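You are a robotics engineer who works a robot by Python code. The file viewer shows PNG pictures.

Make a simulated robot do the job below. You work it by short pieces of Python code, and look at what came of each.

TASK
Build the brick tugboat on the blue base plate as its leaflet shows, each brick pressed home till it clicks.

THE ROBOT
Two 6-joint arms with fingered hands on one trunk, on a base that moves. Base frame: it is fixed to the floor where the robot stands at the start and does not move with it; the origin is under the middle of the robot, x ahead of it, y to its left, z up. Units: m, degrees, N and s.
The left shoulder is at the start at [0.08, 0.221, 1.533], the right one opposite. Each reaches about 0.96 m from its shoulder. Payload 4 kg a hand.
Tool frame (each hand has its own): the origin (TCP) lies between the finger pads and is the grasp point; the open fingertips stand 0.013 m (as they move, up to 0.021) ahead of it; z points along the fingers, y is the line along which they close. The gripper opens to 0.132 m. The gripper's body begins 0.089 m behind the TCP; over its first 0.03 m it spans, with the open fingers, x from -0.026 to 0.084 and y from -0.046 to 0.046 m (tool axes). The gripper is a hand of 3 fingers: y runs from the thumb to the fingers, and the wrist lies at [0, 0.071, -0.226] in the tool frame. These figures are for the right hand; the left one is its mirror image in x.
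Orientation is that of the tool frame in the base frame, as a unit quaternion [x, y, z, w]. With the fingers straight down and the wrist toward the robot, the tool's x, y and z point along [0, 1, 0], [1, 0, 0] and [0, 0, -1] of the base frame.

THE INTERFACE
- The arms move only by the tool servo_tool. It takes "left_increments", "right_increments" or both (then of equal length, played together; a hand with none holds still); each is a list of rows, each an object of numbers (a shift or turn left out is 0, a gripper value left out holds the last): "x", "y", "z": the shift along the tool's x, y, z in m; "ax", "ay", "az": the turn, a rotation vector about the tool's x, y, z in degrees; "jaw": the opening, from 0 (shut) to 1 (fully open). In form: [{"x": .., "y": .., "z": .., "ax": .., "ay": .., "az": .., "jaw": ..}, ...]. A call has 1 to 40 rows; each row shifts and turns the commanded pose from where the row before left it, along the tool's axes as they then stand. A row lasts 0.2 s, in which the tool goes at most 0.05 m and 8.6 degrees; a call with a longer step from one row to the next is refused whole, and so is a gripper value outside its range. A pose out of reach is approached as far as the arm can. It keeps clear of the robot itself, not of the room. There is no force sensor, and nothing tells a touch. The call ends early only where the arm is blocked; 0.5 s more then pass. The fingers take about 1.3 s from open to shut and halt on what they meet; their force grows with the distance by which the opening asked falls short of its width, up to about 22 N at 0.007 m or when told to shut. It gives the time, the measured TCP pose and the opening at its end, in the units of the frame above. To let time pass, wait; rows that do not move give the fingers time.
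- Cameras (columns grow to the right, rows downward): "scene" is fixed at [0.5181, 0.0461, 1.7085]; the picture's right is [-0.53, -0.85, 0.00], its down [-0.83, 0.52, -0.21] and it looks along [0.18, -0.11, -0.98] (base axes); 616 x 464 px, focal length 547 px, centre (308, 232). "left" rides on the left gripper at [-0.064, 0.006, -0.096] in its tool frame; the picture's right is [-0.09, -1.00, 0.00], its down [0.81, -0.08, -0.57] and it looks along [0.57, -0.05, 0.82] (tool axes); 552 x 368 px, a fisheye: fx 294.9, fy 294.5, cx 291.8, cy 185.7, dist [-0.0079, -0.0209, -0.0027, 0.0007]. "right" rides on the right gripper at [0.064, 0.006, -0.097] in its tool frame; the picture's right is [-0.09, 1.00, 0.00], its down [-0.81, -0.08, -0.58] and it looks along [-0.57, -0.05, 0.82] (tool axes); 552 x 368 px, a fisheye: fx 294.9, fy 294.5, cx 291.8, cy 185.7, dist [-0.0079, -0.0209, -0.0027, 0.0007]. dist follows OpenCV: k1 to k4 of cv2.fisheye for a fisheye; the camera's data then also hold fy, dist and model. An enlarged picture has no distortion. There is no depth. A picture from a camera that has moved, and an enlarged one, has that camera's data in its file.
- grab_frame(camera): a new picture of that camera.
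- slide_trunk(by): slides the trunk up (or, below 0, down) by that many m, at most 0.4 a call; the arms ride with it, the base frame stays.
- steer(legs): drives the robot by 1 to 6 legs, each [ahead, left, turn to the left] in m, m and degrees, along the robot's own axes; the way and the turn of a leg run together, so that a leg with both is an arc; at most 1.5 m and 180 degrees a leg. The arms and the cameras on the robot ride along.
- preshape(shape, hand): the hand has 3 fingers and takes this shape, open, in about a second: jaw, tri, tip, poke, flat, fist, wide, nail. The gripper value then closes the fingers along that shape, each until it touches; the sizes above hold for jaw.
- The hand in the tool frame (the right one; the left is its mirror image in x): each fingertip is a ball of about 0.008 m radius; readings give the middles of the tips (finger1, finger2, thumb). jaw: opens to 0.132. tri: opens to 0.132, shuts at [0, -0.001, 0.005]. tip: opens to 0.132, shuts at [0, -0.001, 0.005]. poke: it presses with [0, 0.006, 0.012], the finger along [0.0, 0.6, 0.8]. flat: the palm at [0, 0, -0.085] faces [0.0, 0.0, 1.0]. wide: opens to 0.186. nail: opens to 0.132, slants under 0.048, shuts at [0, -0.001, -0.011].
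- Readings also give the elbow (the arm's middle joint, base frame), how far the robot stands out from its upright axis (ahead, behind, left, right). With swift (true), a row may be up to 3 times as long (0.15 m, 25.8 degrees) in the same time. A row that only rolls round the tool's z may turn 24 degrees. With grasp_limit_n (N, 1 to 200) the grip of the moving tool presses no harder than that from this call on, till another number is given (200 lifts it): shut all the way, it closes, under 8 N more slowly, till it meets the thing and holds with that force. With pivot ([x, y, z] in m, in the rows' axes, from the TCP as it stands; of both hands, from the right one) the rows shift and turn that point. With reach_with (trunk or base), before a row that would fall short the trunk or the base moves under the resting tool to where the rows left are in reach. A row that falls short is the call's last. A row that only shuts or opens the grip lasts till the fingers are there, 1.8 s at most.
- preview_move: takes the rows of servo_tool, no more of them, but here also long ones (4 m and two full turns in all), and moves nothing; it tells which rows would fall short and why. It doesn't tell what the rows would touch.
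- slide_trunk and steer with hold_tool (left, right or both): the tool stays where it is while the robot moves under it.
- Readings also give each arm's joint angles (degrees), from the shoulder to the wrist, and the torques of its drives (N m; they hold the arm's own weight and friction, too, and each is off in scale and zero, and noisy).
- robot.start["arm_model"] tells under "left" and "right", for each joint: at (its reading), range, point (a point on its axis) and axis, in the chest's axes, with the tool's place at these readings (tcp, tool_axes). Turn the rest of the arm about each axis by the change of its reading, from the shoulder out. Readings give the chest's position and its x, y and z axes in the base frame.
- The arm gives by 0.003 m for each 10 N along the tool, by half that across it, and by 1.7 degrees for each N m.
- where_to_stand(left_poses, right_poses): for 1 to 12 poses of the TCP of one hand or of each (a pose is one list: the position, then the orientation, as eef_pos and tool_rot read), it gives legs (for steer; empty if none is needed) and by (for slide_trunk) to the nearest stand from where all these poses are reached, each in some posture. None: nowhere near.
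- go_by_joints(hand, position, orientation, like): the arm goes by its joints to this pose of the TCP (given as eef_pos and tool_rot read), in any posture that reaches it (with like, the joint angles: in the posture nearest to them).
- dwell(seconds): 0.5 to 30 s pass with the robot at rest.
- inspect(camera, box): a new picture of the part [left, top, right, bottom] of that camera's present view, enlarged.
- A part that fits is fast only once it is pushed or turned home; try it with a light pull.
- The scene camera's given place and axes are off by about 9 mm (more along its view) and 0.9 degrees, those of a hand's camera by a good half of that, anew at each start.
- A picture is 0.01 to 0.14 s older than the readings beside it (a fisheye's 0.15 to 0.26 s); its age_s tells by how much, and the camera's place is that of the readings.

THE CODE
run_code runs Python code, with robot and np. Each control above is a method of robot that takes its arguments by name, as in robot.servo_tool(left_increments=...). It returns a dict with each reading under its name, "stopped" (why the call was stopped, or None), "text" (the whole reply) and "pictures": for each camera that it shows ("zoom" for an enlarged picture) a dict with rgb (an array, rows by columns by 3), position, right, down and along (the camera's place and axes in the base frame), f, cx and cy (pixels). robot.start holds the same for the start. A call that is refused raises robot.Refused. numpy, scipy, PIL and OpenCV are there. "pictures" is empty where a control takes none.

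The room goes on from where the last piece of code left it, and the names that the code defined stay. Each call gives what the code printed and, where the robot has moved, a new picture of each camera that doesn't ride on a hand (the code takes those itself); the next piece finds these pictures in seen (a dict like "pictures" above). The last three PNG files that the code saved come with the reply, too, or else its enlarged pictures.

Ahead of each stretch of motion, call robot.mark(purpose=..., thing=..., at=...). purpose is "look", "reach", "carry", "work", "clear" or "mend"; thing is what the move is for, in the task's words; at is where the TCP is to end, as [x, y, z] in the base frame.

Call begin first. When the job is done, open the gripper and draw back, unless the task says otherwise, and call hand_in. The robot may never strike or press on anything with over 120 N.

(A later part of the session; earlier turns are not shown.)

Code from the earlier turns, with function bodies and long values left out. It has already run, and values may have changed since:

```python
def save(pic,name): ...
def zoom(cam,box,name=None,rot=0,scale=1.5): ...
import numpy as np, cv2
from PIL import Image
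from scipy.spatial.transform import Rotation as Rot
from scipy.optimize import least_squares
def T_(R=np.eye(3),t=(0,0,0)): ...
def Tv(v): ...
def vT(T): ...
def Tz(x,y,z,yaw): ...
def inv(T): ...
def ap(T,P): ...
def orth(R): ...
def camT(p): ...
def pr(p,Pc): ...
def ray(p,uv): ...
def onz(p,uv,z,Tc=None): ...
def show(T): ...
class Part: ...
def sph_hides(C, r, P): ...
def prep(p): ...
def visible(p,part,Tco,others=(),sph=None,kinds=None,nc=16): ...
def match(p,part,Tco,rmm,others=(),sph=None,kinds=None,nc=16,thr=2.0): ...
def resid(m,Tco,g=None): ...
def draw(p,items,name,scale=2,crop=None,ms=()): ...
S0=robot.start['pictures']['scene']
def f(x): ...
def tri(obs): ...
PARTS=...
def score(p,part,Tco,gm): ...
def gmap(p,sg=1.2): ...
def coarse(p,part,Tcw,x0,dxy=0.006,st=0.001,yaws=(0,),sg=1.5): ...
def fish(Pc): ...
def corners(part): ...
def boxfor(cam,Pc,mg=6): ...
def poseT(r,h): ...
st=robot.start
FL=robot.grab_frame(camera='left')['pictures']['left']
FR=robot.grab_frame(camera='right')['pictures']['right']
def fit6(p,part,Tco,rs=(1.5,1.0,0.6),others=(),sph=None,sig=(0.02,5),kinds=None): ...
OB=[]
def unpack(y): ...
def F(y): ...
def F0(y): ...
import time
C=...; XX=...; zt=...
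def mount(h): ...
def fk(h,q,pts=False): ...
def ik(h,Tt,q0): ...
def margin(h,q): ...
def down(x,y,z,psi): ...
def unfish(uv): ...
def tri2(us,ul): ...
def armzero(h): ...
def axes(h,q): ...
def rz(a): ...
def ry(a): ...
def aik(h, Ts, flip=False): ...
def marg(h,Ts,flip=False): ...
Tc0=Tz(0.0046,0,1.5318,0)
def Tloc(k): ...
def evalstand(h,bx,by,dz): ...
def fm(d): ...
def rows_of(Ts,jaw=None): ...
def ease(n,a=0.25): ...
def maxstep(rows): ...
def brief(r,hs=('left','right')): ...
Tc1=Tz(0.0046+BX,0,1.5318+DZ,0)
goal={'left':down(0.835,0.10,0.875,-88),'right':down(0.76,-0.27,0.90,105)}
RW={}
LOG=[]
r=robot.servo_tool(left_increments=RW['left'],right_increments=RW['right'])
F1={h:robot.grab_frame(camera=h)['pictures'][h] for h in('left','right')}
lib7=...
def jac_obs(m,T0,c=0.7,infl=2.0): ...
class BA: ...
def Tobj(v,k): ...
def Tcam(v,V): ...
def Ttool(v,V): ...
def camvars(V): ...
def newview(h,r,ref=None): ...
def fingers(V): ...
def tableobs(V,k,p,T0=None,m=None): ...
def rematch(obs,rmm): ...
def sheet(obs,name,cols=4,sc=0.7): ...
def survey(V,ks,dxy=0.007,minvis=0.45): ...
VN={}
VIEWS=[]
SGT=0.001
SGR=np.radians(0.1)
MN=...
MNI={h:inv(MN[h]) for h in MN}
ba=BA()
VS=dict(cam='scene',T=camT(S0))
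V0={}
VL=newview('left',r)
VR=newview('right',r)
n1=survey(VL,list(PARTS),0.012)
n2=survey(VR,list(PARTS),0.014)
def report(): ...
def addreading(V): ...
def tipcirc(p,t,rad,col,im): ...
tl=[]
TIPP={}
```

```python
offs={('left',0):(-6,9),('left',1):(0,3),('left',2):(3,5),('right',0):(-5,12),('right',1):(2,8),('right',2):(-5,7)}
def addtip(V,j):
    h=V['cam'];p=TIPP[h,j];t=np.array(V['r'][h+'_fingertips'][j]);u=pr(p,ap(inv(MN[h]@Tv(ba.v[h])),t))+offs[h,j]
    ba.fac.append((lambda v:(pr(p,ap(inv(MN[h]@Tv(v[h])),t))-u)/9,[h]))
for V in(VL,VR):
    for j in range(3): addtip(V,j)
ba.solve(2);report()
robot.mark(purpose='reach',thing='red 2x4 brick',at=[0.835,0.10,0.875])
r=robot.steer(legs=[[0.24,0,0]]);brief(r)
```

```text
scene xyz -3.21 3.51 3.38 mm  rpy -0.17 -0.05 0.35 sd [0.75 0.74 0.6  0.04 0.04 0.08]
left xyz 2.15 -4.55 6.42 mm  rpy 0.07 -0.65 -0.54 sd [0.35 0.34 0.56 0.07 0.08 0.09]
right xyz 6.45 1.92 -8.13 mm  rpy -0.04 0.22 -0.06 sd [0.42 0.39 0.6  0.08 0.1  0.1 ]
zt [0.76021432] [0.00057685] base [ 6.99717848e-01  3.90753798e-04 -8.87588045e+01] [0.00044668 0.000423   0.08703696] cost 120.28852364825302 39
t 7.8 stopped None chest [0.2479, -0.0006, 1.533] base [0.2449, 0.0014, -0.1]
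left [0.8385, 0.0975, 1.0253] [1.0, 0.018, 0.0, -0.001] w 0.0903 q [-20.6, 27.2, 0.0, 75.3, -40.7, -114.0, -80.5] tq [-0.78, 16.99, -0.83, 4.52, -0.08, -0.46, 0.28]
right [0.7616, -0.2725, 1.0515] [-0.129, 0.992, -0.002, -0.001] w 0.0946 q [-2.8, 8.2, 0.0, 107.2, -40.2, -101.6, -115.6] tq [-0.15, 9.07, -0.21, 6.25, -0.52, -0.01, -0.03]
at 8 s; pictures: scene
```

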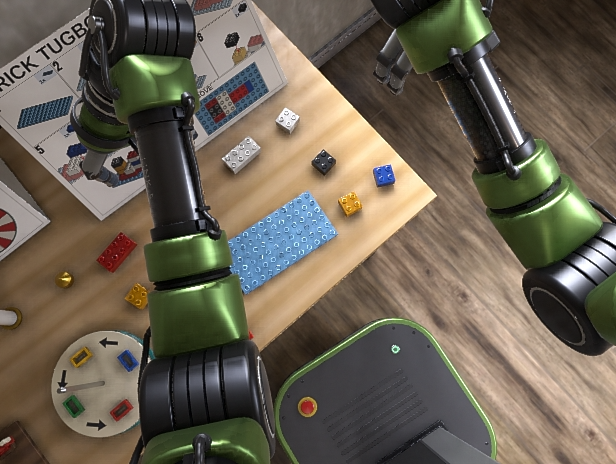

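```python
def view(h,r):
    V=newview(h,r);addreading(V);return V
VL=view('left',r);VR=view('right',r)
n1=survey(VL,list(PARTS),0.005);n2=survey(VR,list(PARTS),0.005)
ba.solve(2);rematch(n1+n2,0.7);ba.solve(2);report()
Image.fromarray(np.hstack([V['frame']['rgb'] for V in(VL,VR)]).astype(np.uint8)).save('a.png')
for V in VIEWS: print(V['id'],V['cam'],show(Tv(ba.v[V['id']])),'| reading',show(inv(V['T']@MNI[V['cam']])@poseT(V['r'],V['cam'])))
P4=np.array([(1.0,-0.02,0.92),(1.0,-0.18,0.92),(1.06,-0.02,1.02),(1.06,-0.18,1.02)])
for V,nm in((VL,'b.png'),(VR,'c.png')):
    b=boxfor(V['cam'],ap(inv(Tcam(ba.v,V)),P4));print(b)
    if b: zoom(V['cam'],b,nm,180,2)
```

```text
scene xyz -3.13 2.59 3.75 mm  rpy -0.20 -0.07 0.35 sd [0.62 0.56 0.56 0.03 0.03 0.07]
left xyz 2.14 -4.74 6.29 mm  rpy 0.03 -0.63 -0.54 sd [0.32 0.32 0.54 0.06 0.07 0.08]
right xyz 6.56 1.82 -8.34 mm  rpy -0.05 0.20 -0.09 sd [0.36 0.36 0.57 0.06 0.08 0.08]
zt [0.76000904] [0.0005338] base [ 7.00275215e-01  3.35820312e-04 -8.87513290e+01] [0.00039106 0.00034594 0.07674321] cost 187.94765203042576 55
v0 left xyz -0.01 0.29 1.03 mm  rpy 0.02 0.01 -0.01 | reading xyz -0.36 0.23 0.61 mm  rpy -0.06 0.06 -0.02
v1 right xyz -0.99 1.32 0.97 mm  rpy -0.09 -0.00 -0.01 | reading xyz -1.72 1.70 0.43 mm  rpy -0.06 0.01 -0.05
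v2 left xyz 0.93 0.30 0.59 mm  rpy -0.12 -0.06 0.03 | reading xyz -0.25 0.71 1.36 mm  rpy 0.01 -0.00 0.00
v3 right xyz -1.08 -0.51 -1.17 mm  rpy 0.04 0.01 -0.00 | reading xyz -1.68 -0.03 -1.65 mm  rpy 0.05 0.01 0.01
v4 left xyz -0.23 -0.90 0.02 mm  rpy 0.03 0.06 -0.03 | reading xyz 2.23 -0.66 1.07 mm  rpy 0.05 0.04 -0.05
v5 right xyz 0.63 -0.72 -1.11 mm  rpy 0.05 -0.01 -0.00 | reading xyz -1.52 -1.81 -1.43 mm  rpy -0.03 -0.09 0.12
[32, 213, 167, 357]
[310, 275, 432, 368]
at 8 s; pictures: a.png, b.png, c.png
```

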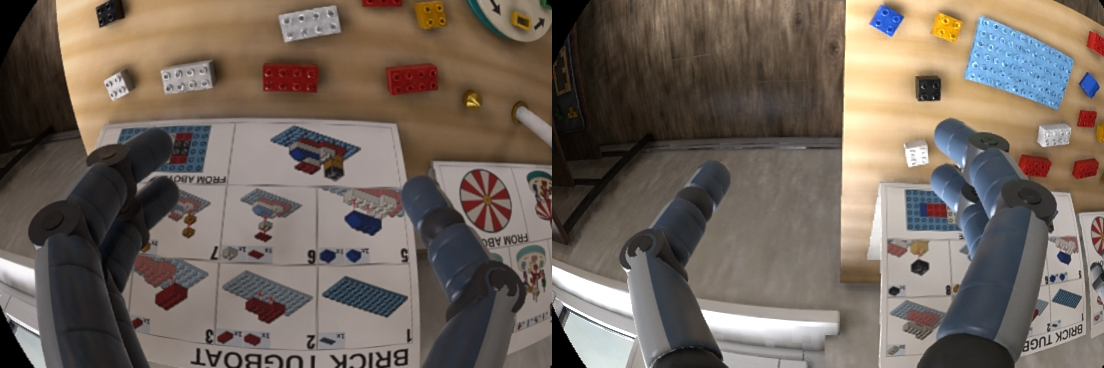

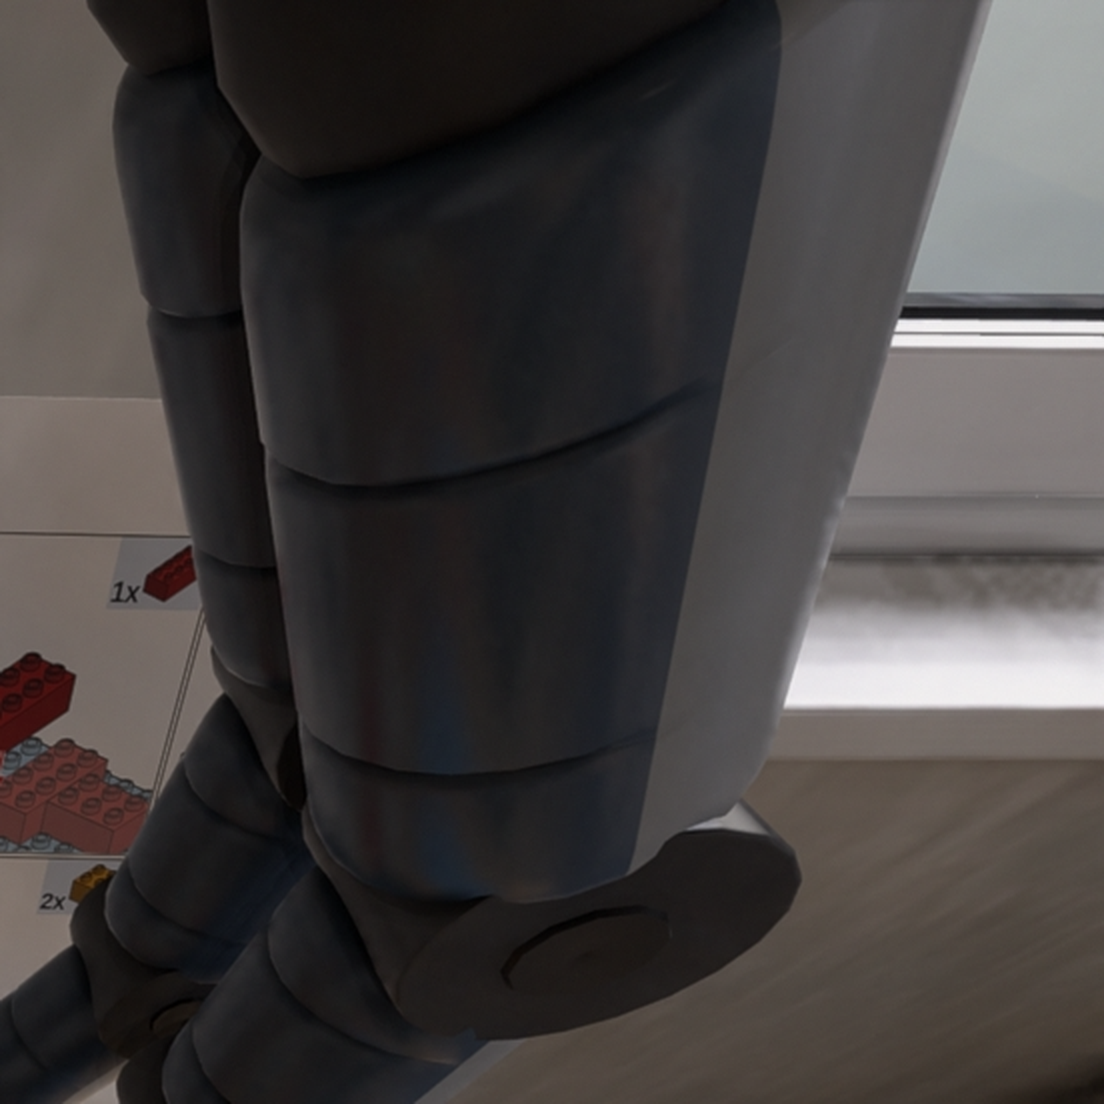

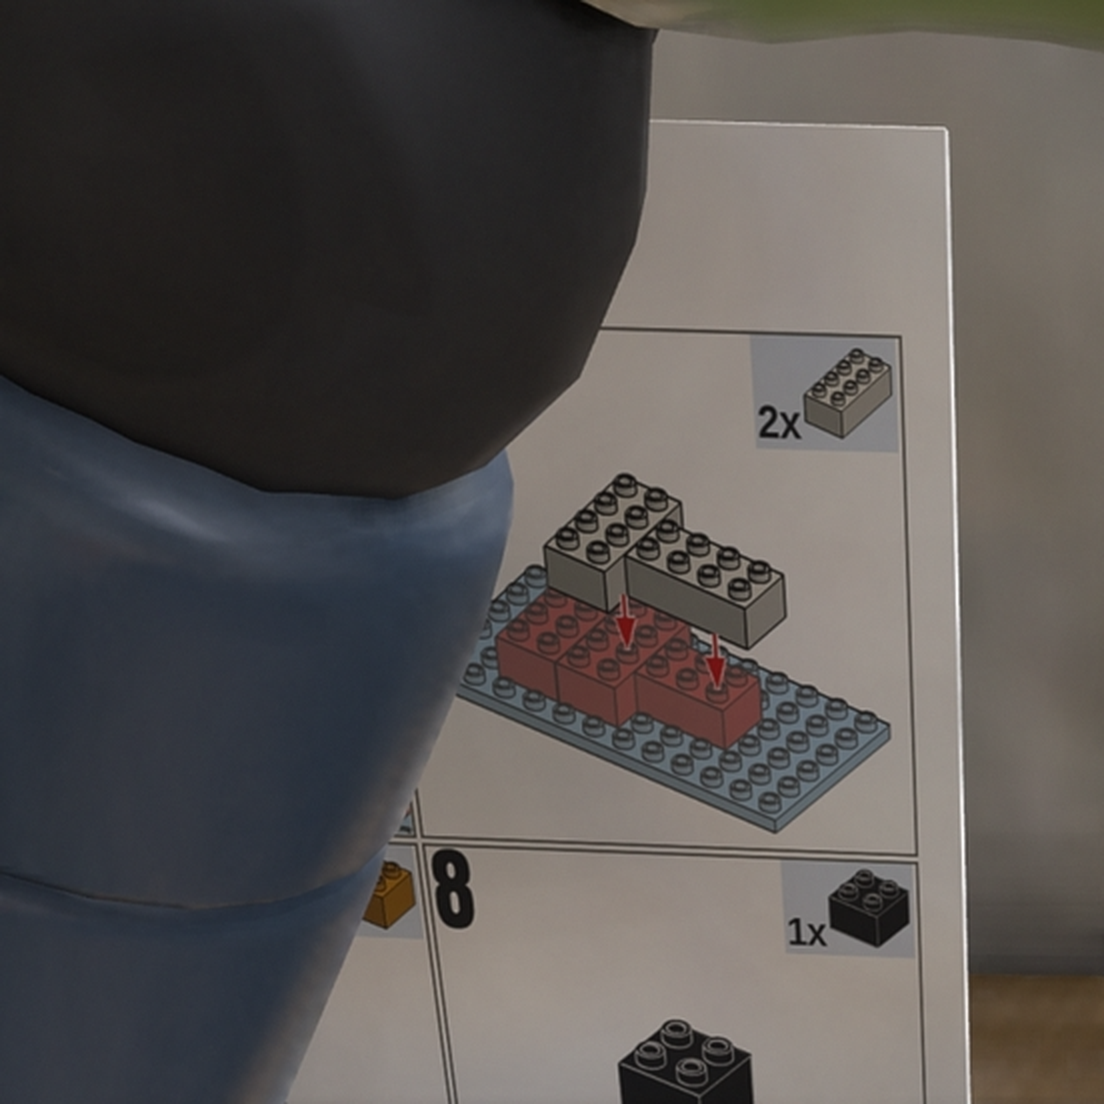

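```python
r=robot.slide_trunk(by=-0.15);brief(r)
VL=view('left',r);VR=view('right',r)
n1=survey(VL,list(PARTS),0.004);n2=survey(VR,list(PARTS),0.004)
ba.solve(2);rematch(n1+n2,0.6);ba.solve(2);report()
Image.fromarray(np.hstack([V['frame']['rgb'] for V in(VL,VR)]).astype(np.uint8)).save('a.png')
sheet(n1+n2,'b.png',5,0.55)
for V in VIEWS[-2:]: print(V['id'],V['cam'],show(Tv(ba.v[V['id']])),'| tool',show(Ttool(ba.v,V)))
for k in PARTS: print(k,ba.v[k].round(4))
```

```text
t 10.3 stopped None chest [0.2452, -0.001, 1.3825] base [0.2448, 0.0014, -0.1]
left [0.8361, 0.0983, 0.8773] [1.0, 0.018, 0.001, -0.002] w 0.0903 q [-20.6, 27.2, 0.0, 75.4, -40.7, -114.0, -80.6] tq [0.16, 17.13, -0.76, 4.23, 0.08, -0.25, 0.35]
right [0.759, -0.2723, 0.9044] [-0.129, 0.992, -0.003, 0.0] w 0.0946 q [-2.7, 8.2, 0.0, 107.2, -40.2, -101.6, -115.6] tq [0.28, 9.88, -0.16, 6.31, -0.34, 0.19, 0.12]
scene xyz -3.03 2.58 3.73 mm  rpy -0.22 -0.08 0.32 sd [0.59 0.53 0.53 0.03 0.03 0.07]
left xyz 2.04 -4.62 6.12 mm  rpy 0.03 -0.59 -0.55 sd [0.3  0.31 0.53 0.05 0.06 0.07]
right xyz 6.57 1.73 -8.02 mm  rpy -0.05 0.20 -0.12 sd [0.34 0.34 0.55 0.05 0.07 0.08]
zt [0.7600734] [0.00051096] base [ 7.00054653e-01  5.42654808e-04 -8.87255539e+01] [0.00036362 0.00031363 0.07231158] cost 224.7058530309871 66
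v6 left xyz 0.70 0.98 -1.13 mm  rpy 0.06 -0.02 -0.00 | tool xyz 836.50 97.47 877.68 mm  rpy -179.92 -0.11 2.05
v7 right xyz -0.72 -1.10 0.76 mm  rpy 0.05 -0.02 -0.00 | tool xyz 759.18 -272.10 902.72 mm  rpy -179.73 -0.11 -165.01
base [ 7.00100e-01  5.00000e-04 -8.87256e+01]
Ra [  0.8576   0.0974 -83.9691]
Rb [  0.8313   0.2461 -70.3489]
R3 [  0.5959   0.1451 -86.962 ]
Wa [ 8.68100e-01 -2.80000e-02 -7.95084e+01]
Wb [  0.7893   0.1104 -70.2954]
B [   0.6991   -0.2217 -108.6059]
S [   0.6761    0.1508 -112.9362]
W [  0.8799  -0.1321 -66.9193]
P [  0.7367   0.1867 -74.3938]
Y1 [  0.6876  -0.1424 -93.9292]
Y2 [  0.7439   0.2501 -64.7866]
K [  0.7776  -0.1448 -74.7348]
at 10 s; pictures: scene, a.png, b.png
```

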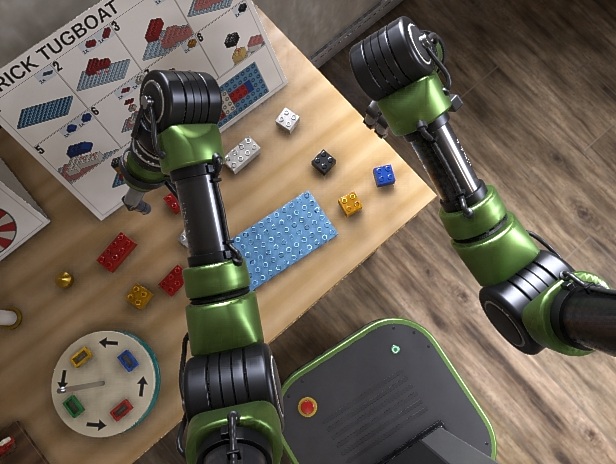

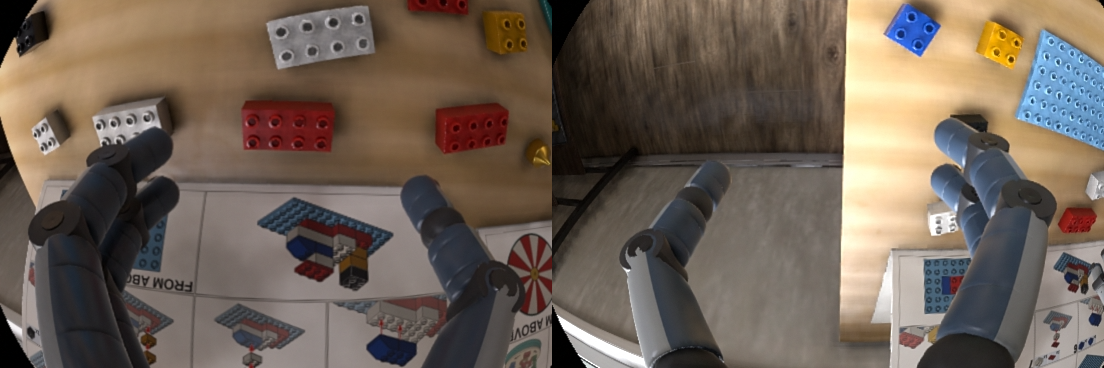

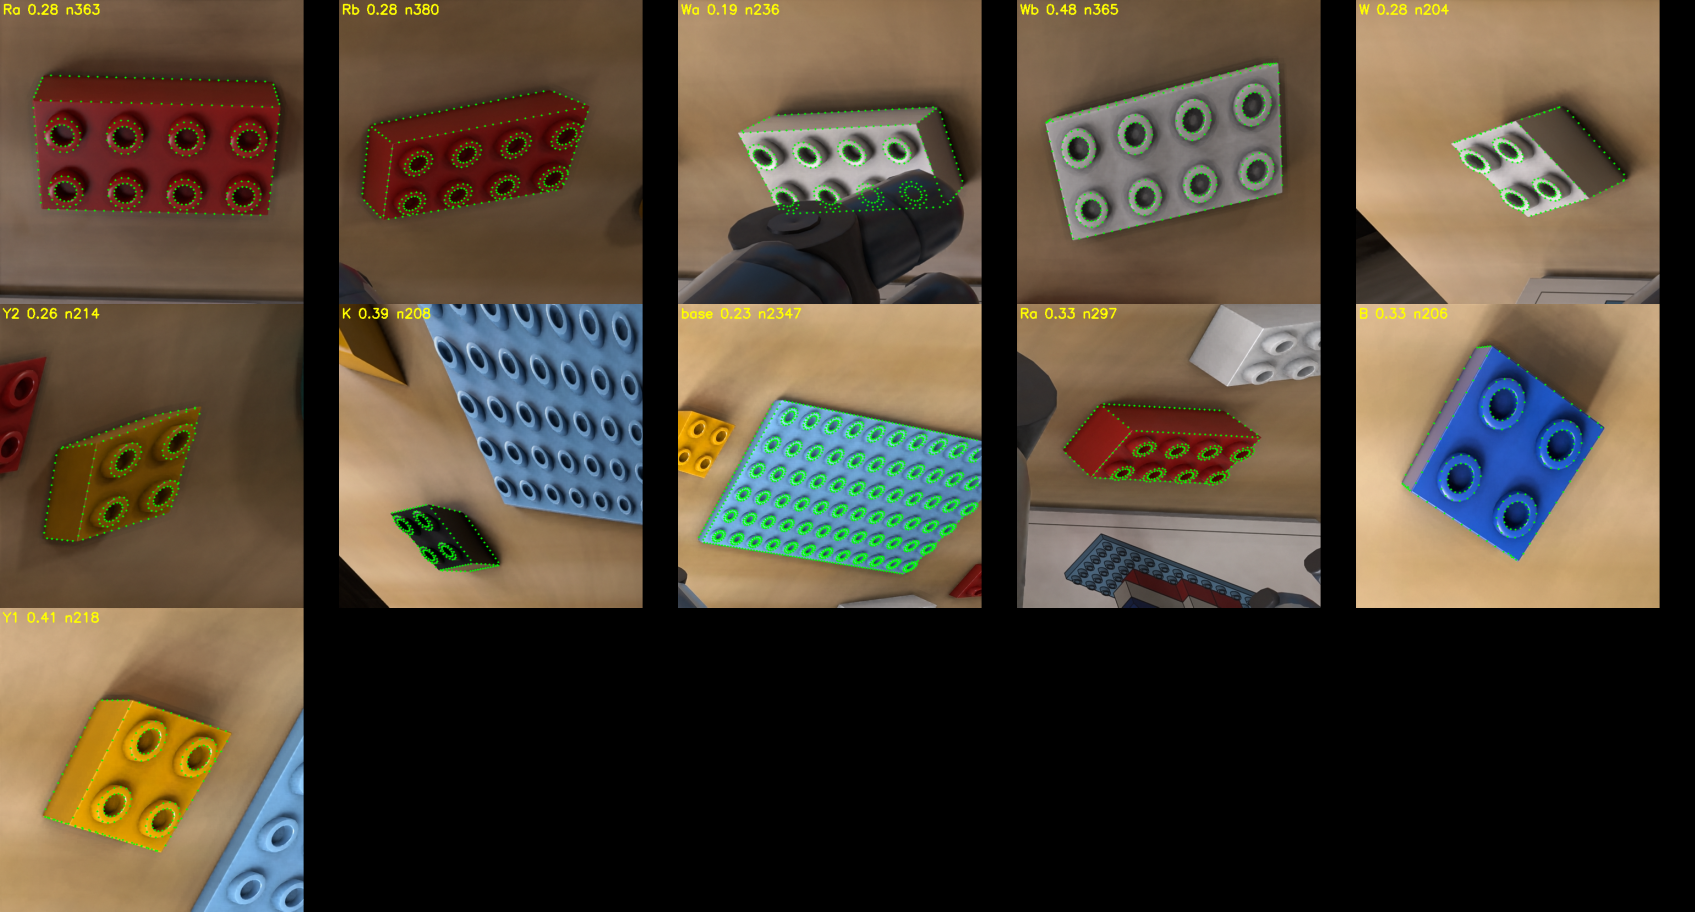

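```python
lib8=r'''
def yaw_of(T): return np.degrees(np.arctan2(T[1,1],T[0,1]))
def flow(T0,T1,up0=0.,up1=0.,turn=None,v=0.03,w=7.5,rot=(0.05,0.85),nmin=3,via=None,n=None):
    # a smooth way: leaves T0 upward by up0, comes down on T1 from up1
    p0,p1=T0[:3,3],T1[:3,3];Z=np.array([0,0,1.])
    Cp=[p0]+([p0+Z*up0*0.6,p0+Z*up0*1.25] if up0 else [])+([np.array(x,float) for x in via] if via is not None else [])+([p1+Z*up1*1.25,p1+Z*up1*0.6] if up1 else [])+[p1]
    from scipy.interpolate import BSpline
    k=min(3,len(Cp)-1);kn=np.r_[[0]*k,np.linspace(0,1,len(Cp)-k+1),[1]*k];P=BSpline(kn,np.array(Cp),k)(np.linspace(0,1,400))
    L=np.r_[0,np.cumsum(np.linalg.norm(np.diff(P,axis=0),axis=1))]+np.linspace(0,1e-7,400);S=L/L[-1]
    d=(yaw_of(T1)-yaw_of(T0)+180)%360-180 if turn is None else turn
    rem=Rot.from_matrix((Rot.from_euler('z',d,degrees=True).as_matrix()@T0[:3,:3]).T@T1[:3,:3]).as_rotvec()
    def at(s):
        f=np.clip((s-rot[0])/(rot[1]-rot[0]),0,1);f=0.5*f+0.5*f*f*(3-2*f)
        return T_(Rot.from_euler('z',d*f,degrees=True).as_matrix()@T0[:3,:3]@Rot.from_rotvec(rem*f).as_matrix(),[np.interp(s,S,P[:,i]) for i in range(3)])
    for m in ([n] if n else range(nmin,41)):
        Ts=[at(s) for s in ease(m)];a,b=maxstep(rows_of(Ts))
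        if a<=v and b<=w: break
    return Ts
def chestT(r): return Tz(*r['chest position'],0)
def checkpath(h,Ts):
    m,q=marg(h,inv(chestT(STATE['r']))@np.array(Ts));print(h,'rows',len(Ts)-1,'margin',m.min().round(1),'at',m.argmin(),'q',q[m.argmin()].round(0).tolist())
def go(h,Ts,jaw=None,other=None,**kw):
    n=len(Ts)-1
    if jaw is not None and np.isscalar(jaw): jaw=[jaw]*n
    a={h+'_increments':rows_of(Ts,jaw)}
    if other: a[other[0]+'_increments']=other[1]
    r=robot.servo_tool(**a,**kw);STATE['r']=r;LOG.append(r);brief(r,[h]);return r
def cmd(h,rows,**kw):
    r=robot.servo_tool(**{h+'_increments':rows},**kw);STATE['r']=r;LOG.append(r);brief(r,[h]);return r
def locate(h,ks=None):
    V=view(h,STATE['r']);n=survey(V,ks or LOOSE,0.003)
    ba.solve(2,n,[V['id']]);rematch(n,0.6);ba.solve(2,n,[V['id']])
    T=Ttool(ba.v,V);print('tool',show(T),'psi %.2f'%yaw_of(T),'sd',(ba.sd(V['id'])*[1e3,1e3,1e3,57,57,57]).round(2),[o['k'] for o in n]);return V,n,T
def graspT(k,psi,hz,dx=0.):
    x=ba.v[k];return down(x[0],x[1],ba.v['zt'][0]+hz,psi)@T_(t=(dx,0,0))
def big(V,name,s=2): Image.fromarray(cv2.resize(np.asarray(V['frame']['rgb']).astype(np.uint8),None,fx=s,fy=s,interpolation=cv2.INTER_CUBIC)).save(name)
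'''
open('lib8.py','w').write(lib8);exec(lib8)
STATE={'r':r};LOOSE=list(PARTS)
TL=Ttool(ba.v,VL);TR=Ttool(ba.v,VR)
Tg=graspT('Ra',ba.v['Ra'][2],0.0203)
Ts_=flow(TL,Tg,0,0.04,v=0.022,rot=(0.1,0.7));checkpath('left',Ts_)
robot.mark(purpose='reach',thing='red 2x4 brick',at=Tg[:3,3].tolist())
r=go('left',Ts_,0.62)
V,n,TL=locate('left');print('off goal',show(inv(Tg)@TL));big(V,'a.png');print(r['left_fingertips'])
```

```text
left rows 6 margin 1.7 at 0 q [-20.0, 28.0, -0.0, 73.0, -40.0, -113.0, -80.0]
t 11.9 stopped None chest [0.2456, -0.001, 1.3825] base [0.2448, 0.0014, -0.1]
left [0.8578, 0.0967, 0.7791] [0.999, 0.051, 0.001, 0.0] w 0.0815 q [-19.5, 33.5, 0.0, 48.6, -36.1, -99.6, -64.9] tq [0.12, 19.45, -0.7, 3.78, 0.07, -0.37, 0.39]
tool xyz 857.09 97.93 781.15 mm  rpy 179.95 0.02 5.95 psi -84.05 sd [0.01 0.02 0.03 0.02 0.04 0.01] ['Ra', 'Wa', 'Wb']
off goal xyz -0.49 -0.61 -0.78 mm  rpy -0.05 -0.02 0.08
[[-0.0113, 0.0489, 0.0052], [0.0121, 0.0497, 0.0049], [-0.0002, -0.0503, 0.0047]]
at 12 s; pictures: scene, a.png
```

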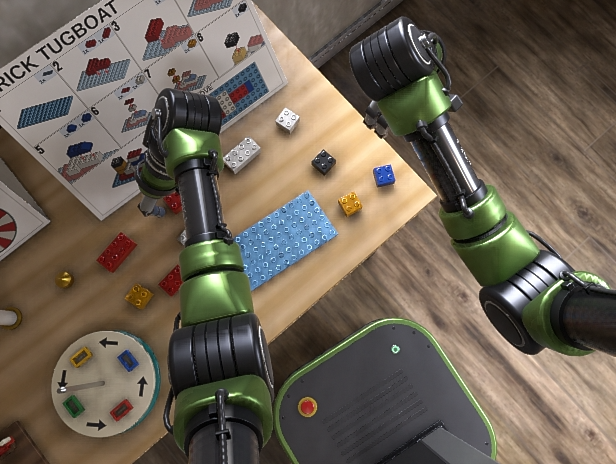

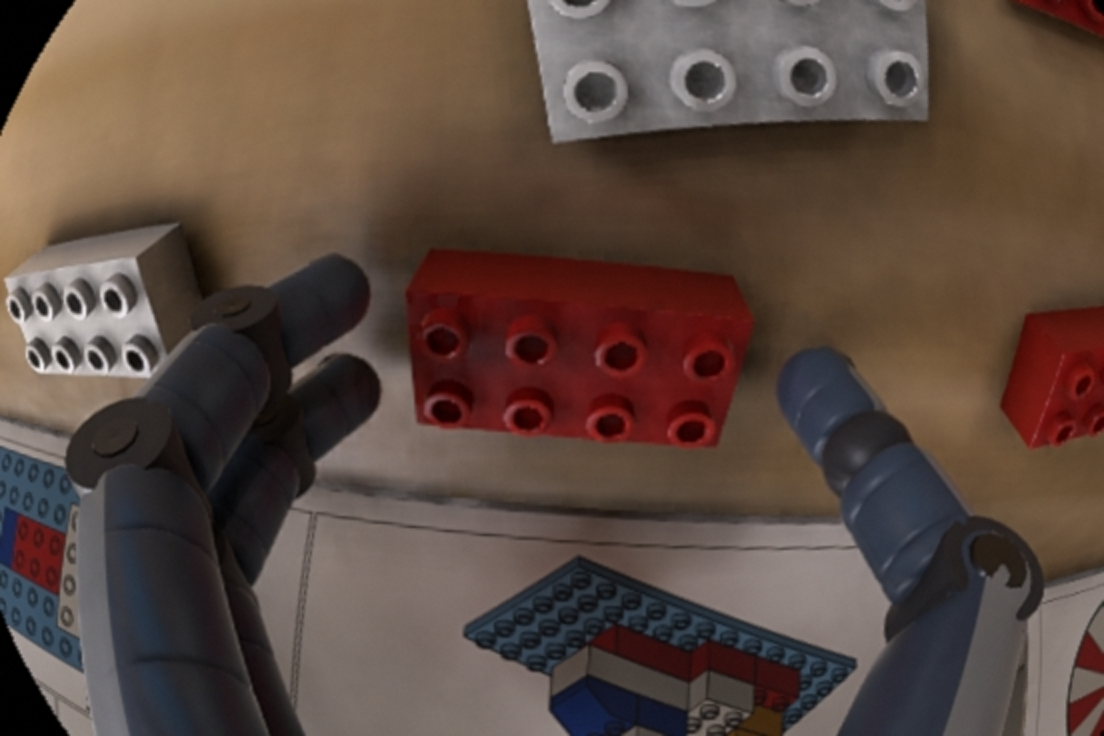

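```python
def closeon(h,T,Tg,jaw1,**kw):
    rows=rows_of([T,Tg],[jaw1])+[{'jaw':0.0}]
    r=cmd(h,rows,**kw);print(r[h+'_fingertips']);return r
r=closeon('left',TL,Tg,0.54)
def heldfit(V,k,Tth,others=(),rs=(1.5,1.0,0.6,0.5),sig=(0.004,4)):
    h=V['cam'];Tct=inv(MN[h]@Tv(ba.v[h]));Tco=Tct@Tth
    p=zoom(h,boxfor(h,ap(Tco,corners(PARTS[k])),6));V['sph']=fingers(V)
    T,m=fit6(p,PARTS[k],Tco,rs,others,V['sph'],sig)
    R,_=jac_obs(m,T);sd=np.sqrt(np.diag(np.linalg.inv(R.T@R)))*[1e3,1e3,1e3,57,57,57]
    print('in hand',show(inv(Tct)@T),'res %.2f n %d'%(np.median(abs(resid(m,T))),len(m['idx'])),'sd',sd.round(2))
    return inv(Tct)@T,p,T,m
LOOSE.remove('Ra')
V,n,TL=locate('left')
Th,p,Tco,m=heldfit(V,'Ra',inv(TL)@Tobj(ba.v,'Ra'));print('world',show(TL@Th))
draw(p,[(PARTS['Ra'],Tco)],'a.png',2,ms=[m]);big(V,'b.png')
```

```text
t 13.3 stopped None chest [0.2456, -0.001, 1.3825] base [0.2448, 0.0014, -0.1]
left [0.8578, 0.0966, 0.7791] [0.999, 0.051, 0.001, 0.0] w 0.0581 q [-19.5, 33.5, 0.0, 48.7, -36.1, -99.6, -64.9] tq [-0.13, 19.26, -0.91, 4.2, -0.01, -0.49, 0.38]
[[-0.0122, 0.038, 0.0051], [0.0122, 0.0384, 0.005], [-0.0009, -0.0366, 0.0039]]
tool xyz 857.52 97.97 778.91 mm  rpy 179.89 -0.10 5.95 psi -84.05 sd [0.01 0.02 0.07 0.03 0.07 0.01] ['Wa', 'Wb']
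in hand xyz 0.11 1.00 18.45 mm  rpy 179.97 -0.85 89.93 res 0.25 n 324 sd [0.06 0.07 0.08 0.13 0.16 0.11]
world xyz 857.77 96.96 760.46 mm  rpy 0.07 0.74 -83.98
at 13 s; pictures: scene, a.png, b.png
```

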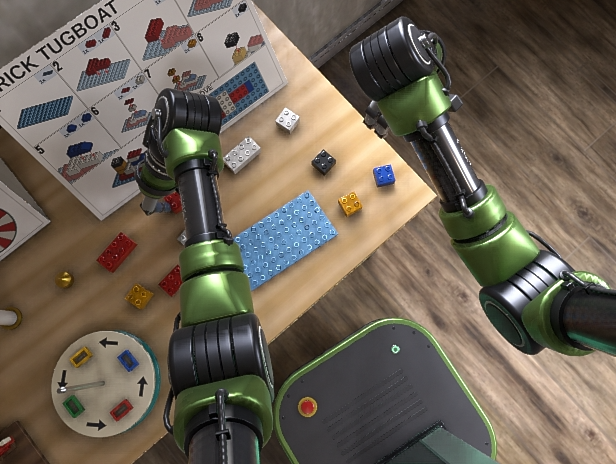

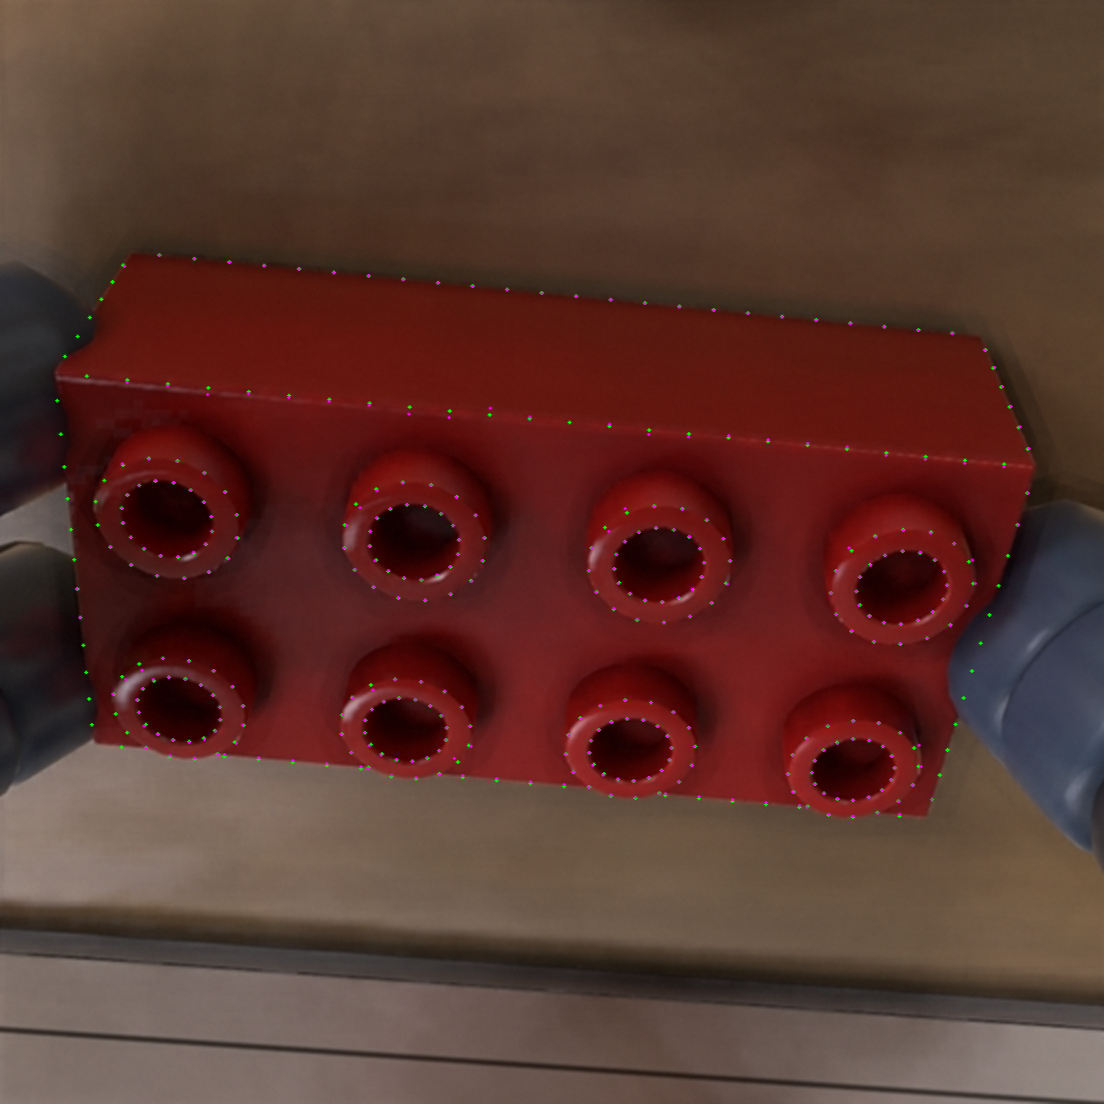

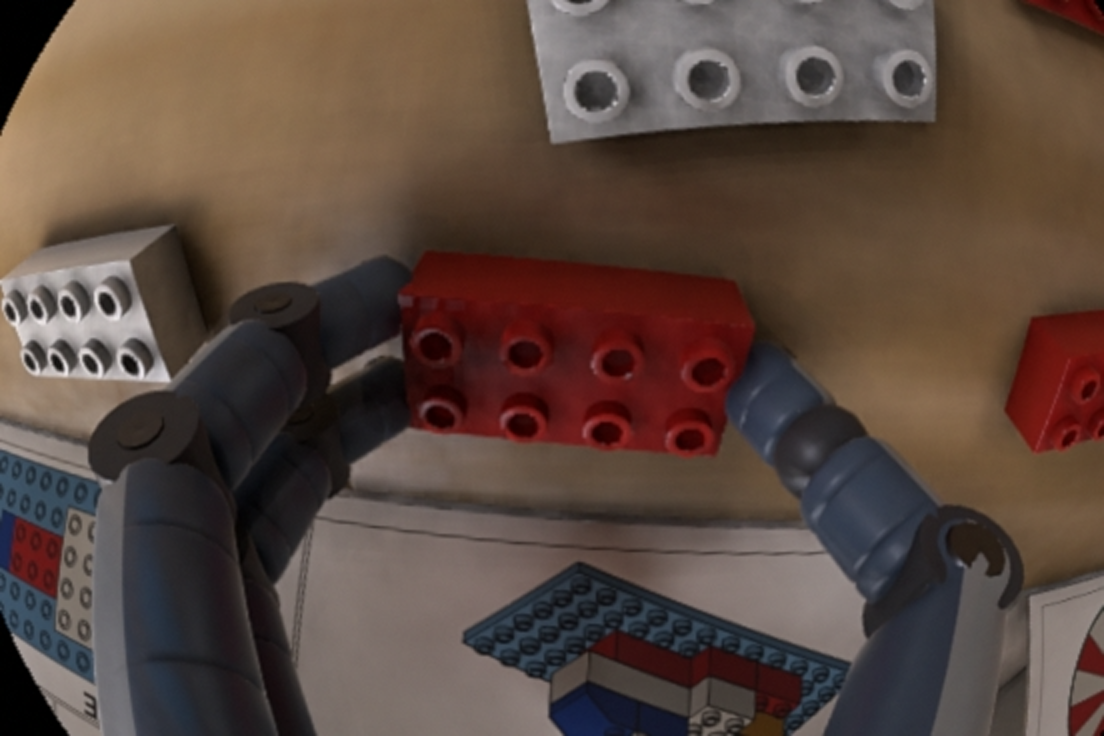

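```python
def seat(k,Th=None,psi=181.):
    # the pose of part k in the finished boat, in the turn nearest to the hand's wanted yaw
    T=Tobj(ba.v,'base')@Tloc(k)
    if Th is None: return T
    per=360 if k=='S' else 90 if PARTS[k].nx==2 else 180
    c=[T@Tz(0,0,0,a) for a in range(0,360,per)]
    return min(c,key=lambda S:abs((yaw_of(S@inv(Th))-psi+180)%360-180))
def level(T): return down(*T[:3,3],yaw_of(T))
UP=lambda d:T_(t=(0,0,d))
Tg=UP(0.009)@seat('Ra',Th)@inv(Th);print(show(Tg),yaw_of(Tg))
Ts_=flow(TL,Tg,0.055,0.04,v=0.025,rot=(0.12,0.85));checkpath('left',Ts_);print(np.array([T[:3,3] for T in Ts_]).round(3))
```

```text
xyz 700.97 16.69 793.90 mm  rpy 179.15 -0.03 -88.79 -178.79514553165933
left rows 27 margin 10.8 at 7 q [-20.0, 30.0, -0.0, 63.0, -39.0, -104.0, -76.0]
[[0.858 0.098 0.779]
 [0.858 0.098 0.781]
 [0.858 0.098 0.785]
 [0.857 0.098 0.791]
 [0.857 0.098 0.798]
 [0.857 0.097 0.807]
 [0.854 0.096 0.818]
 [0.849 0.094 0.827]
 [0.841 0.089 0.834]
 [0.831 0.084 0.838]
 [0.821 0.079 0.841]
 [0.811 0.074 0.842]
 [0.801 0.068 0.843]
 [0.79  0.063 0.844]
 [0.78  0.058 0.844]
 [0.77  0.052 0.844]
 [0.76  0.047 0.843]
 [0.749 0.042 0.842]
 [0.739 0.037 0.841]
 [0.729 0.031 0.839]
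 [0.719 0.026 0.835]
 [0.71  0.021 0.83 ]
 [0.704 0.018 0.822]
 [0.702 0.017 0.813]
 [0.701 0.017 0.806]
 [0.701 0.017 0.8  ]
 [0.701 0.017 0.796]
 [0.701 0.017 0.794]]
at 13 s; pictures: none, as the robot has not moved
```

```python
src=open('lib8.py').read()
src=src.replace("""    for m in ([n] if n else range(nmin,41)):
        Ts=[at(s) for s in ease(m)];a,b=maxstep(rows_of(Ts))""","""    ss=np.linspace(0,1,81);A=np.array([vT(inv(a)@b) for a,b in zip(*(lambda Q:(Q[:-1],Q[1:]))([at(s) for s in ss]))])
    M=np.r_[0,np.cumsum(np.hypot(np.linalg.norm(A[:,:3],axis=1)/v,np.degrees(np.linalg.norm(A[:,3:],axis=1))/w)+1e-9)];M/=M[-1]
    for m in ([n] if n else range(nmin,41)):
        Ts=[at(s) for s in np.interp(ease(m),M,ss)];a,b=maxstep(rows_of(Ts))""").replace("w=7.5","w=8.3")
src=src.replace("def locate(h,ks=None):\n","def locate(h,ks=None):\n    time.sleep(0.5)\n")
open('lib8.py','w').write(src);exec(src)
Ts_=flow(TL,Tg,0.042,0.028,v=0.028,rot=(0.1,0.9));checkpath('left',Ts_);print(np.array([T[:3,3] for T in Ts_]).round(3).tolist())
robot.mark(purpose='carry',thing='red 2x4 brick',at=Tg[:3,3].tolist())
r=go('left',Ts_)
time.sleep(0.5)
V=view('left',r);big(V,'b.png')
Th,p,Tco,m=heldfit(V,'Ra',Th)
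```

```text
left rows 17 margin 11.8 at 3 q [-20.0, 31.0, -0.0, 58.0, -38.0, -103.0, -73.0]
[[0.858, 0.098, 0.779], [0.857, 0.098, 0.786], [0.857, 0.097, 0.8], [0.851, 0.095, 0.814], [0.839, 0.088, 0.822], [0.825, 0.081, 0.825], [0.813, 0.075, 0.827], [0.802, 0.069, 0.828], [0.79, 0.063, 0.829], [0.779, 0.057, 0.829], [0.768, 0.051, 0.829], [0.756, 0.045, 0.828], [0.744, 0.039, 0.827], [0.73, 0.032, 0.825], [0.716, 0.025, 0.822], [0.705, 0.019, 0.815], [0.701, 0.017, 0.801], [0.701, 0.017, 0.794]]
t 17.7 stopped None chest [0.2459, -0.0004, 1.3826] base [0.2448, 0.0014, -0.1]
left [0.7028, 0.0176, 0.7918] [0.715, -0.699, -0.008, 0.004] w 0.0002 q [-33.4, -1.2, 0.0, 99.6, -23.4, -66.7, -142.2] tq [0.05, 9.34, -0.95, 4.83, 0.22, 0.12, 0.33]
in hand xyz 1.33 1.25 18.33 mm  rpy -177.69 -0.84 92.92 res 0.99 n 72 sd [0.12 0.12 0.22 0.29 0.37 0.23]
at 18 s; pictures: scene, b.png
```

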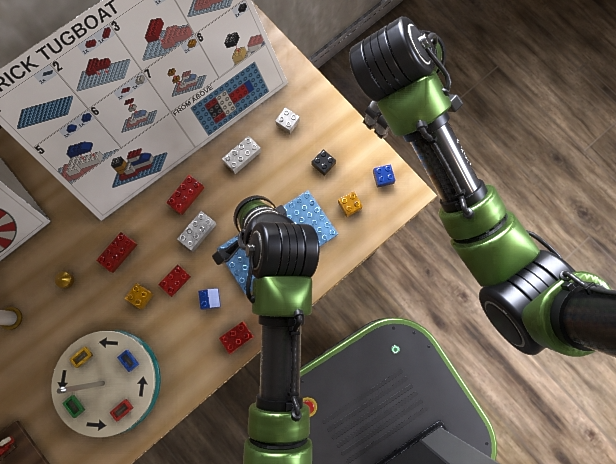

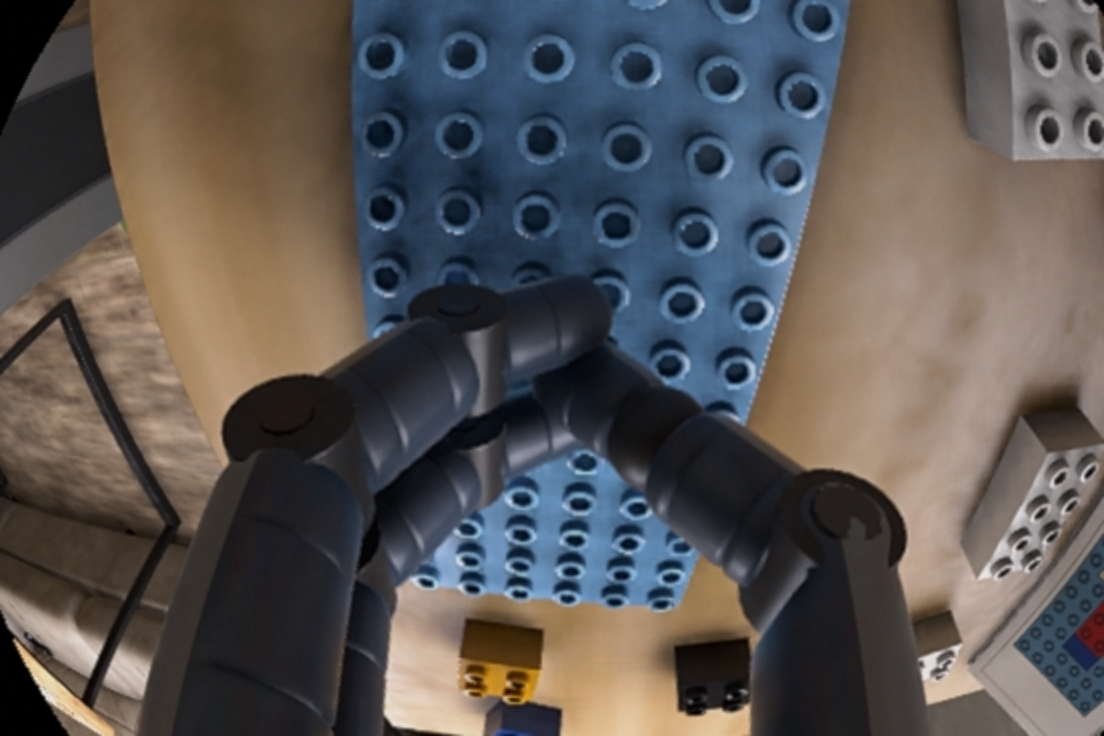

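```python
print(r['left_fingertips'],r['text'][:300])
V,n,TL=locate('left')
def refind(k,dxy=0.012,yaws=np.arange(-20,20.1,1),name='a.png'):
    Tcw=inv(Tcam(ba.v,VS));x0=ba.v[k];z=ba.v['zt'][0]
    p=zoom('scene',boxfor('scene',ap(Tcw@Tobj(ba.v,k),corners(PARTS[k])),14))
    sc,x=coarse(p,PARTS[k],Tcw,[x0[0],x0[1],z,x0[2]],dxy,0.0007,yaws)
    for rmm in(1.2,0.8,0.5):
        m=match(p,PARTS[k],Tcw@Tz(*x),rmm)
        s=least_squares(lambda y:resid(m,Tcw@Tz(y[0],y[1],z,y[2]))*m['w'],[x[0],x[1],x[3]],loss='cauchy',f_scale=0.5,x_scale=[.001,.001,1]);x=[s.x[0],s.x[1],z,s.x[2]]
    print(k,'was',x0.round(4),'now',s.x.round(4),'res',np.median(abs(s.fun)).round(2))
    if name: draw(p,[(PARTS[k],Tcw@Tz(*x))],name,1)
    return s.x
x=refind('Ra')
```

```text
[[-0.011, 0.0032, 0.0039], [0.0124, 0.0024, 0.0035], [-0.0003, -0.0001, 0.0007]] t: 17.7
left_eef_pos: [0.7028, 0.0176, 0.7918]
left_tool_rot: [0.715, -0.699, -0.008, 0.004]
left_gripper_width: 0.0002
left_shape: jaw
left_fingertips: [[-0.011, 0.0032, 0.0039], [0.0124, 0.0024, 0.0035], [-0.0003, -0.0001, 0.0007]]
left_joint angles: [-33.4, -1.2, 0.0, 99.6, -23.4, -66.7, -142.2]

tool xyz 702.71 17.26 791.38 mm  rpy 178.93 0.45 -88.77 psi -178.76 sd [0.03 0.03 0.04 0.01 0.01 0.01] ['base', 'Wa', 'Y1', 'K']
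Ra was [  0.8576   0.0974 -83.9691] now [  0.8575   0.0947 -68.9123] res 0.25
at 18 s; pictures: a.png
```

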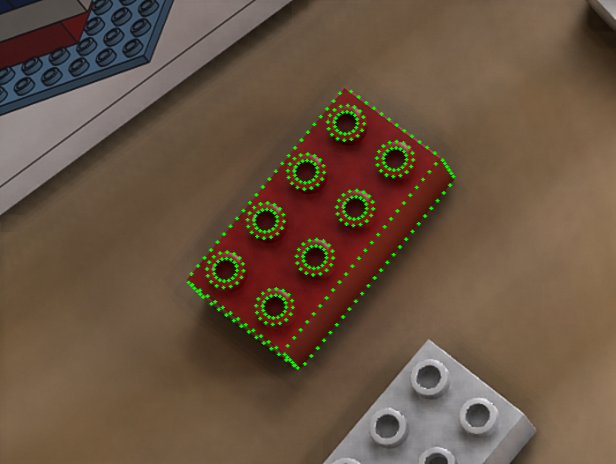

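```python
def moved(k,x):
    # keep the old sightings for the old place
    old=k+'_%d'%len(ba.v);ba.var(old,ba.v[k].copy())
    for o in ba.obs:
        if o['key']==k: o['key']=old;o['vs']=[old if a==k else a for a in o['vs']]
    ba.v[k]=np.array(x,float)
moved('Ra',x);LOOSE.append('Ra');survey(VS,['Ra'],0.002)
Tg=graspT('Ra',ba.v['Ra'][2],0.0185)
Ts_=flow(TL,UP(0.002)@Tg,0.028,0.038,v=0.028,rot=(0.05,0.85));checkpath('left',Ts_);print(np.array([T[:3,3] for T in Ts_]).round(3).tolist())
print(robot.preview_move(left_increments=rows_of(Ts_))['text'][:200])
```

```text
left rows 19 margin 3.5 at 15 q [-21.0, 32.0, -0.0, 58.0, -35.0, -112.0, -62.0]
[[0.703, 0.017, 0.791], [0.703, 0.017, 0.798], [0.704, 0.018, 0.808], [0.711, 0.021, 0.816], [0.721, 0.027, 0.82], [0.733, 0.032, 0.823], [0.743, 0.038, 0.824], [0.754, 0.043, 0.825], [0.763, 0.048, 0.826], [0.773, 0.052, 0.826], [0.782, 0.057, 0.826], [0.792, 0.062, 0.826], [0.802, 0.067, 0.825], [0.813, 0.072, 0.824], [0.824, 0.078, 0.823], [0.836, 0.084, 0.82], [0.849, 0.09, 0.815], [0.857, 0.094, 0.8], [0.857, 0.095, 0.787], [0.858, 0.095, 0.781]]
every row is in reach
left fingertips at the last pose, as now bent (base frame): [[0.847, 0.086, 0.779], [0.869, 0.095, 0.779], [0.857, 0.093, 0.782]]
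at 18 s; pictures: scene, 138_zoom.png
```

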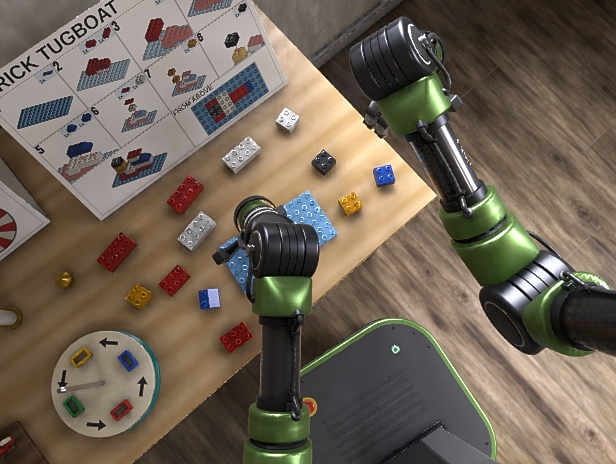

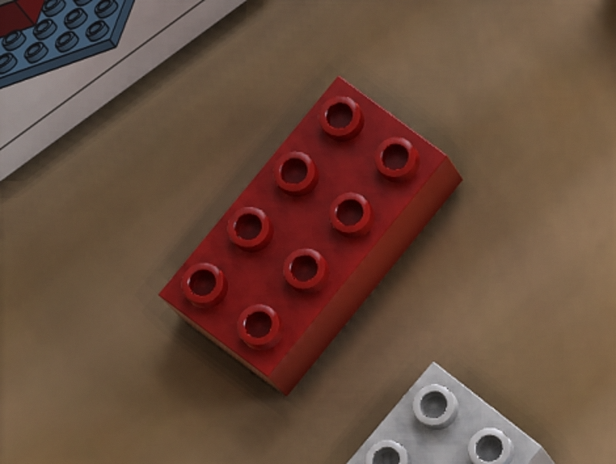

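```python
robot.mark(purpose='mend',thing='red 2x4 brick',at=Tg[:3,3].tolist())
r=go('left',Ts_,[0.,0.3]+[0.62]*(len(Ts_)-3))
V,n,TL=locate('left');print('off goal',show(inv(Tg)@TL));big(V,'a.png');print(r['left_fingertips'])
V,n,TL=locate('left');print('off goal',show(inv(Tg)@TL))
```

```text
t 22.1 stopped None chest [0.2463, -0.0016, 1.3822] base [0.2448, 0.0014, -0.1]
left [0.8565, 0.0933, 0.783] [0.983, 0.185, 0.0, 0.004] w 0.0825 q [-18.8, 37.5, 0.0, 42.4, -30.4, -105.6, -51.3] tq [-0.01, 20.41, -0.88, 3.57, 0.19, -0.47, 0.4]
tool xyz 856.93 93.70 782.99 mm  rpy 179.55 0.06 21.32 psi -68.67 sd [0.01 0.02 0.02 0.01 0.04 0.01] ['Rb', 'Wa', 'Wb', 'Ra']
off goal xyz -0.91 0.75 -4.42 mm  rpy -0.45 -0.06 -0.24
[[-0.0118, 0.0485, 0.0058], [0.0122, 0.0477, 0.005], [0.0001, -0.0492, 0.0043]]
tool xyz 856.93 93.70 782.99 mm  rpy 179.55 0.06 21.33 psi -68.67 sd [0.01 0.02 0.02 0.01 0.04 0.01] ['Rb', 'Wa', 'Wb', 'Ra']
off goal xyz -0.91 0.75 -4.42 mm  rpy -0.45 -0.06 -0.24
at 22 s; pictures: scene, a.png
```

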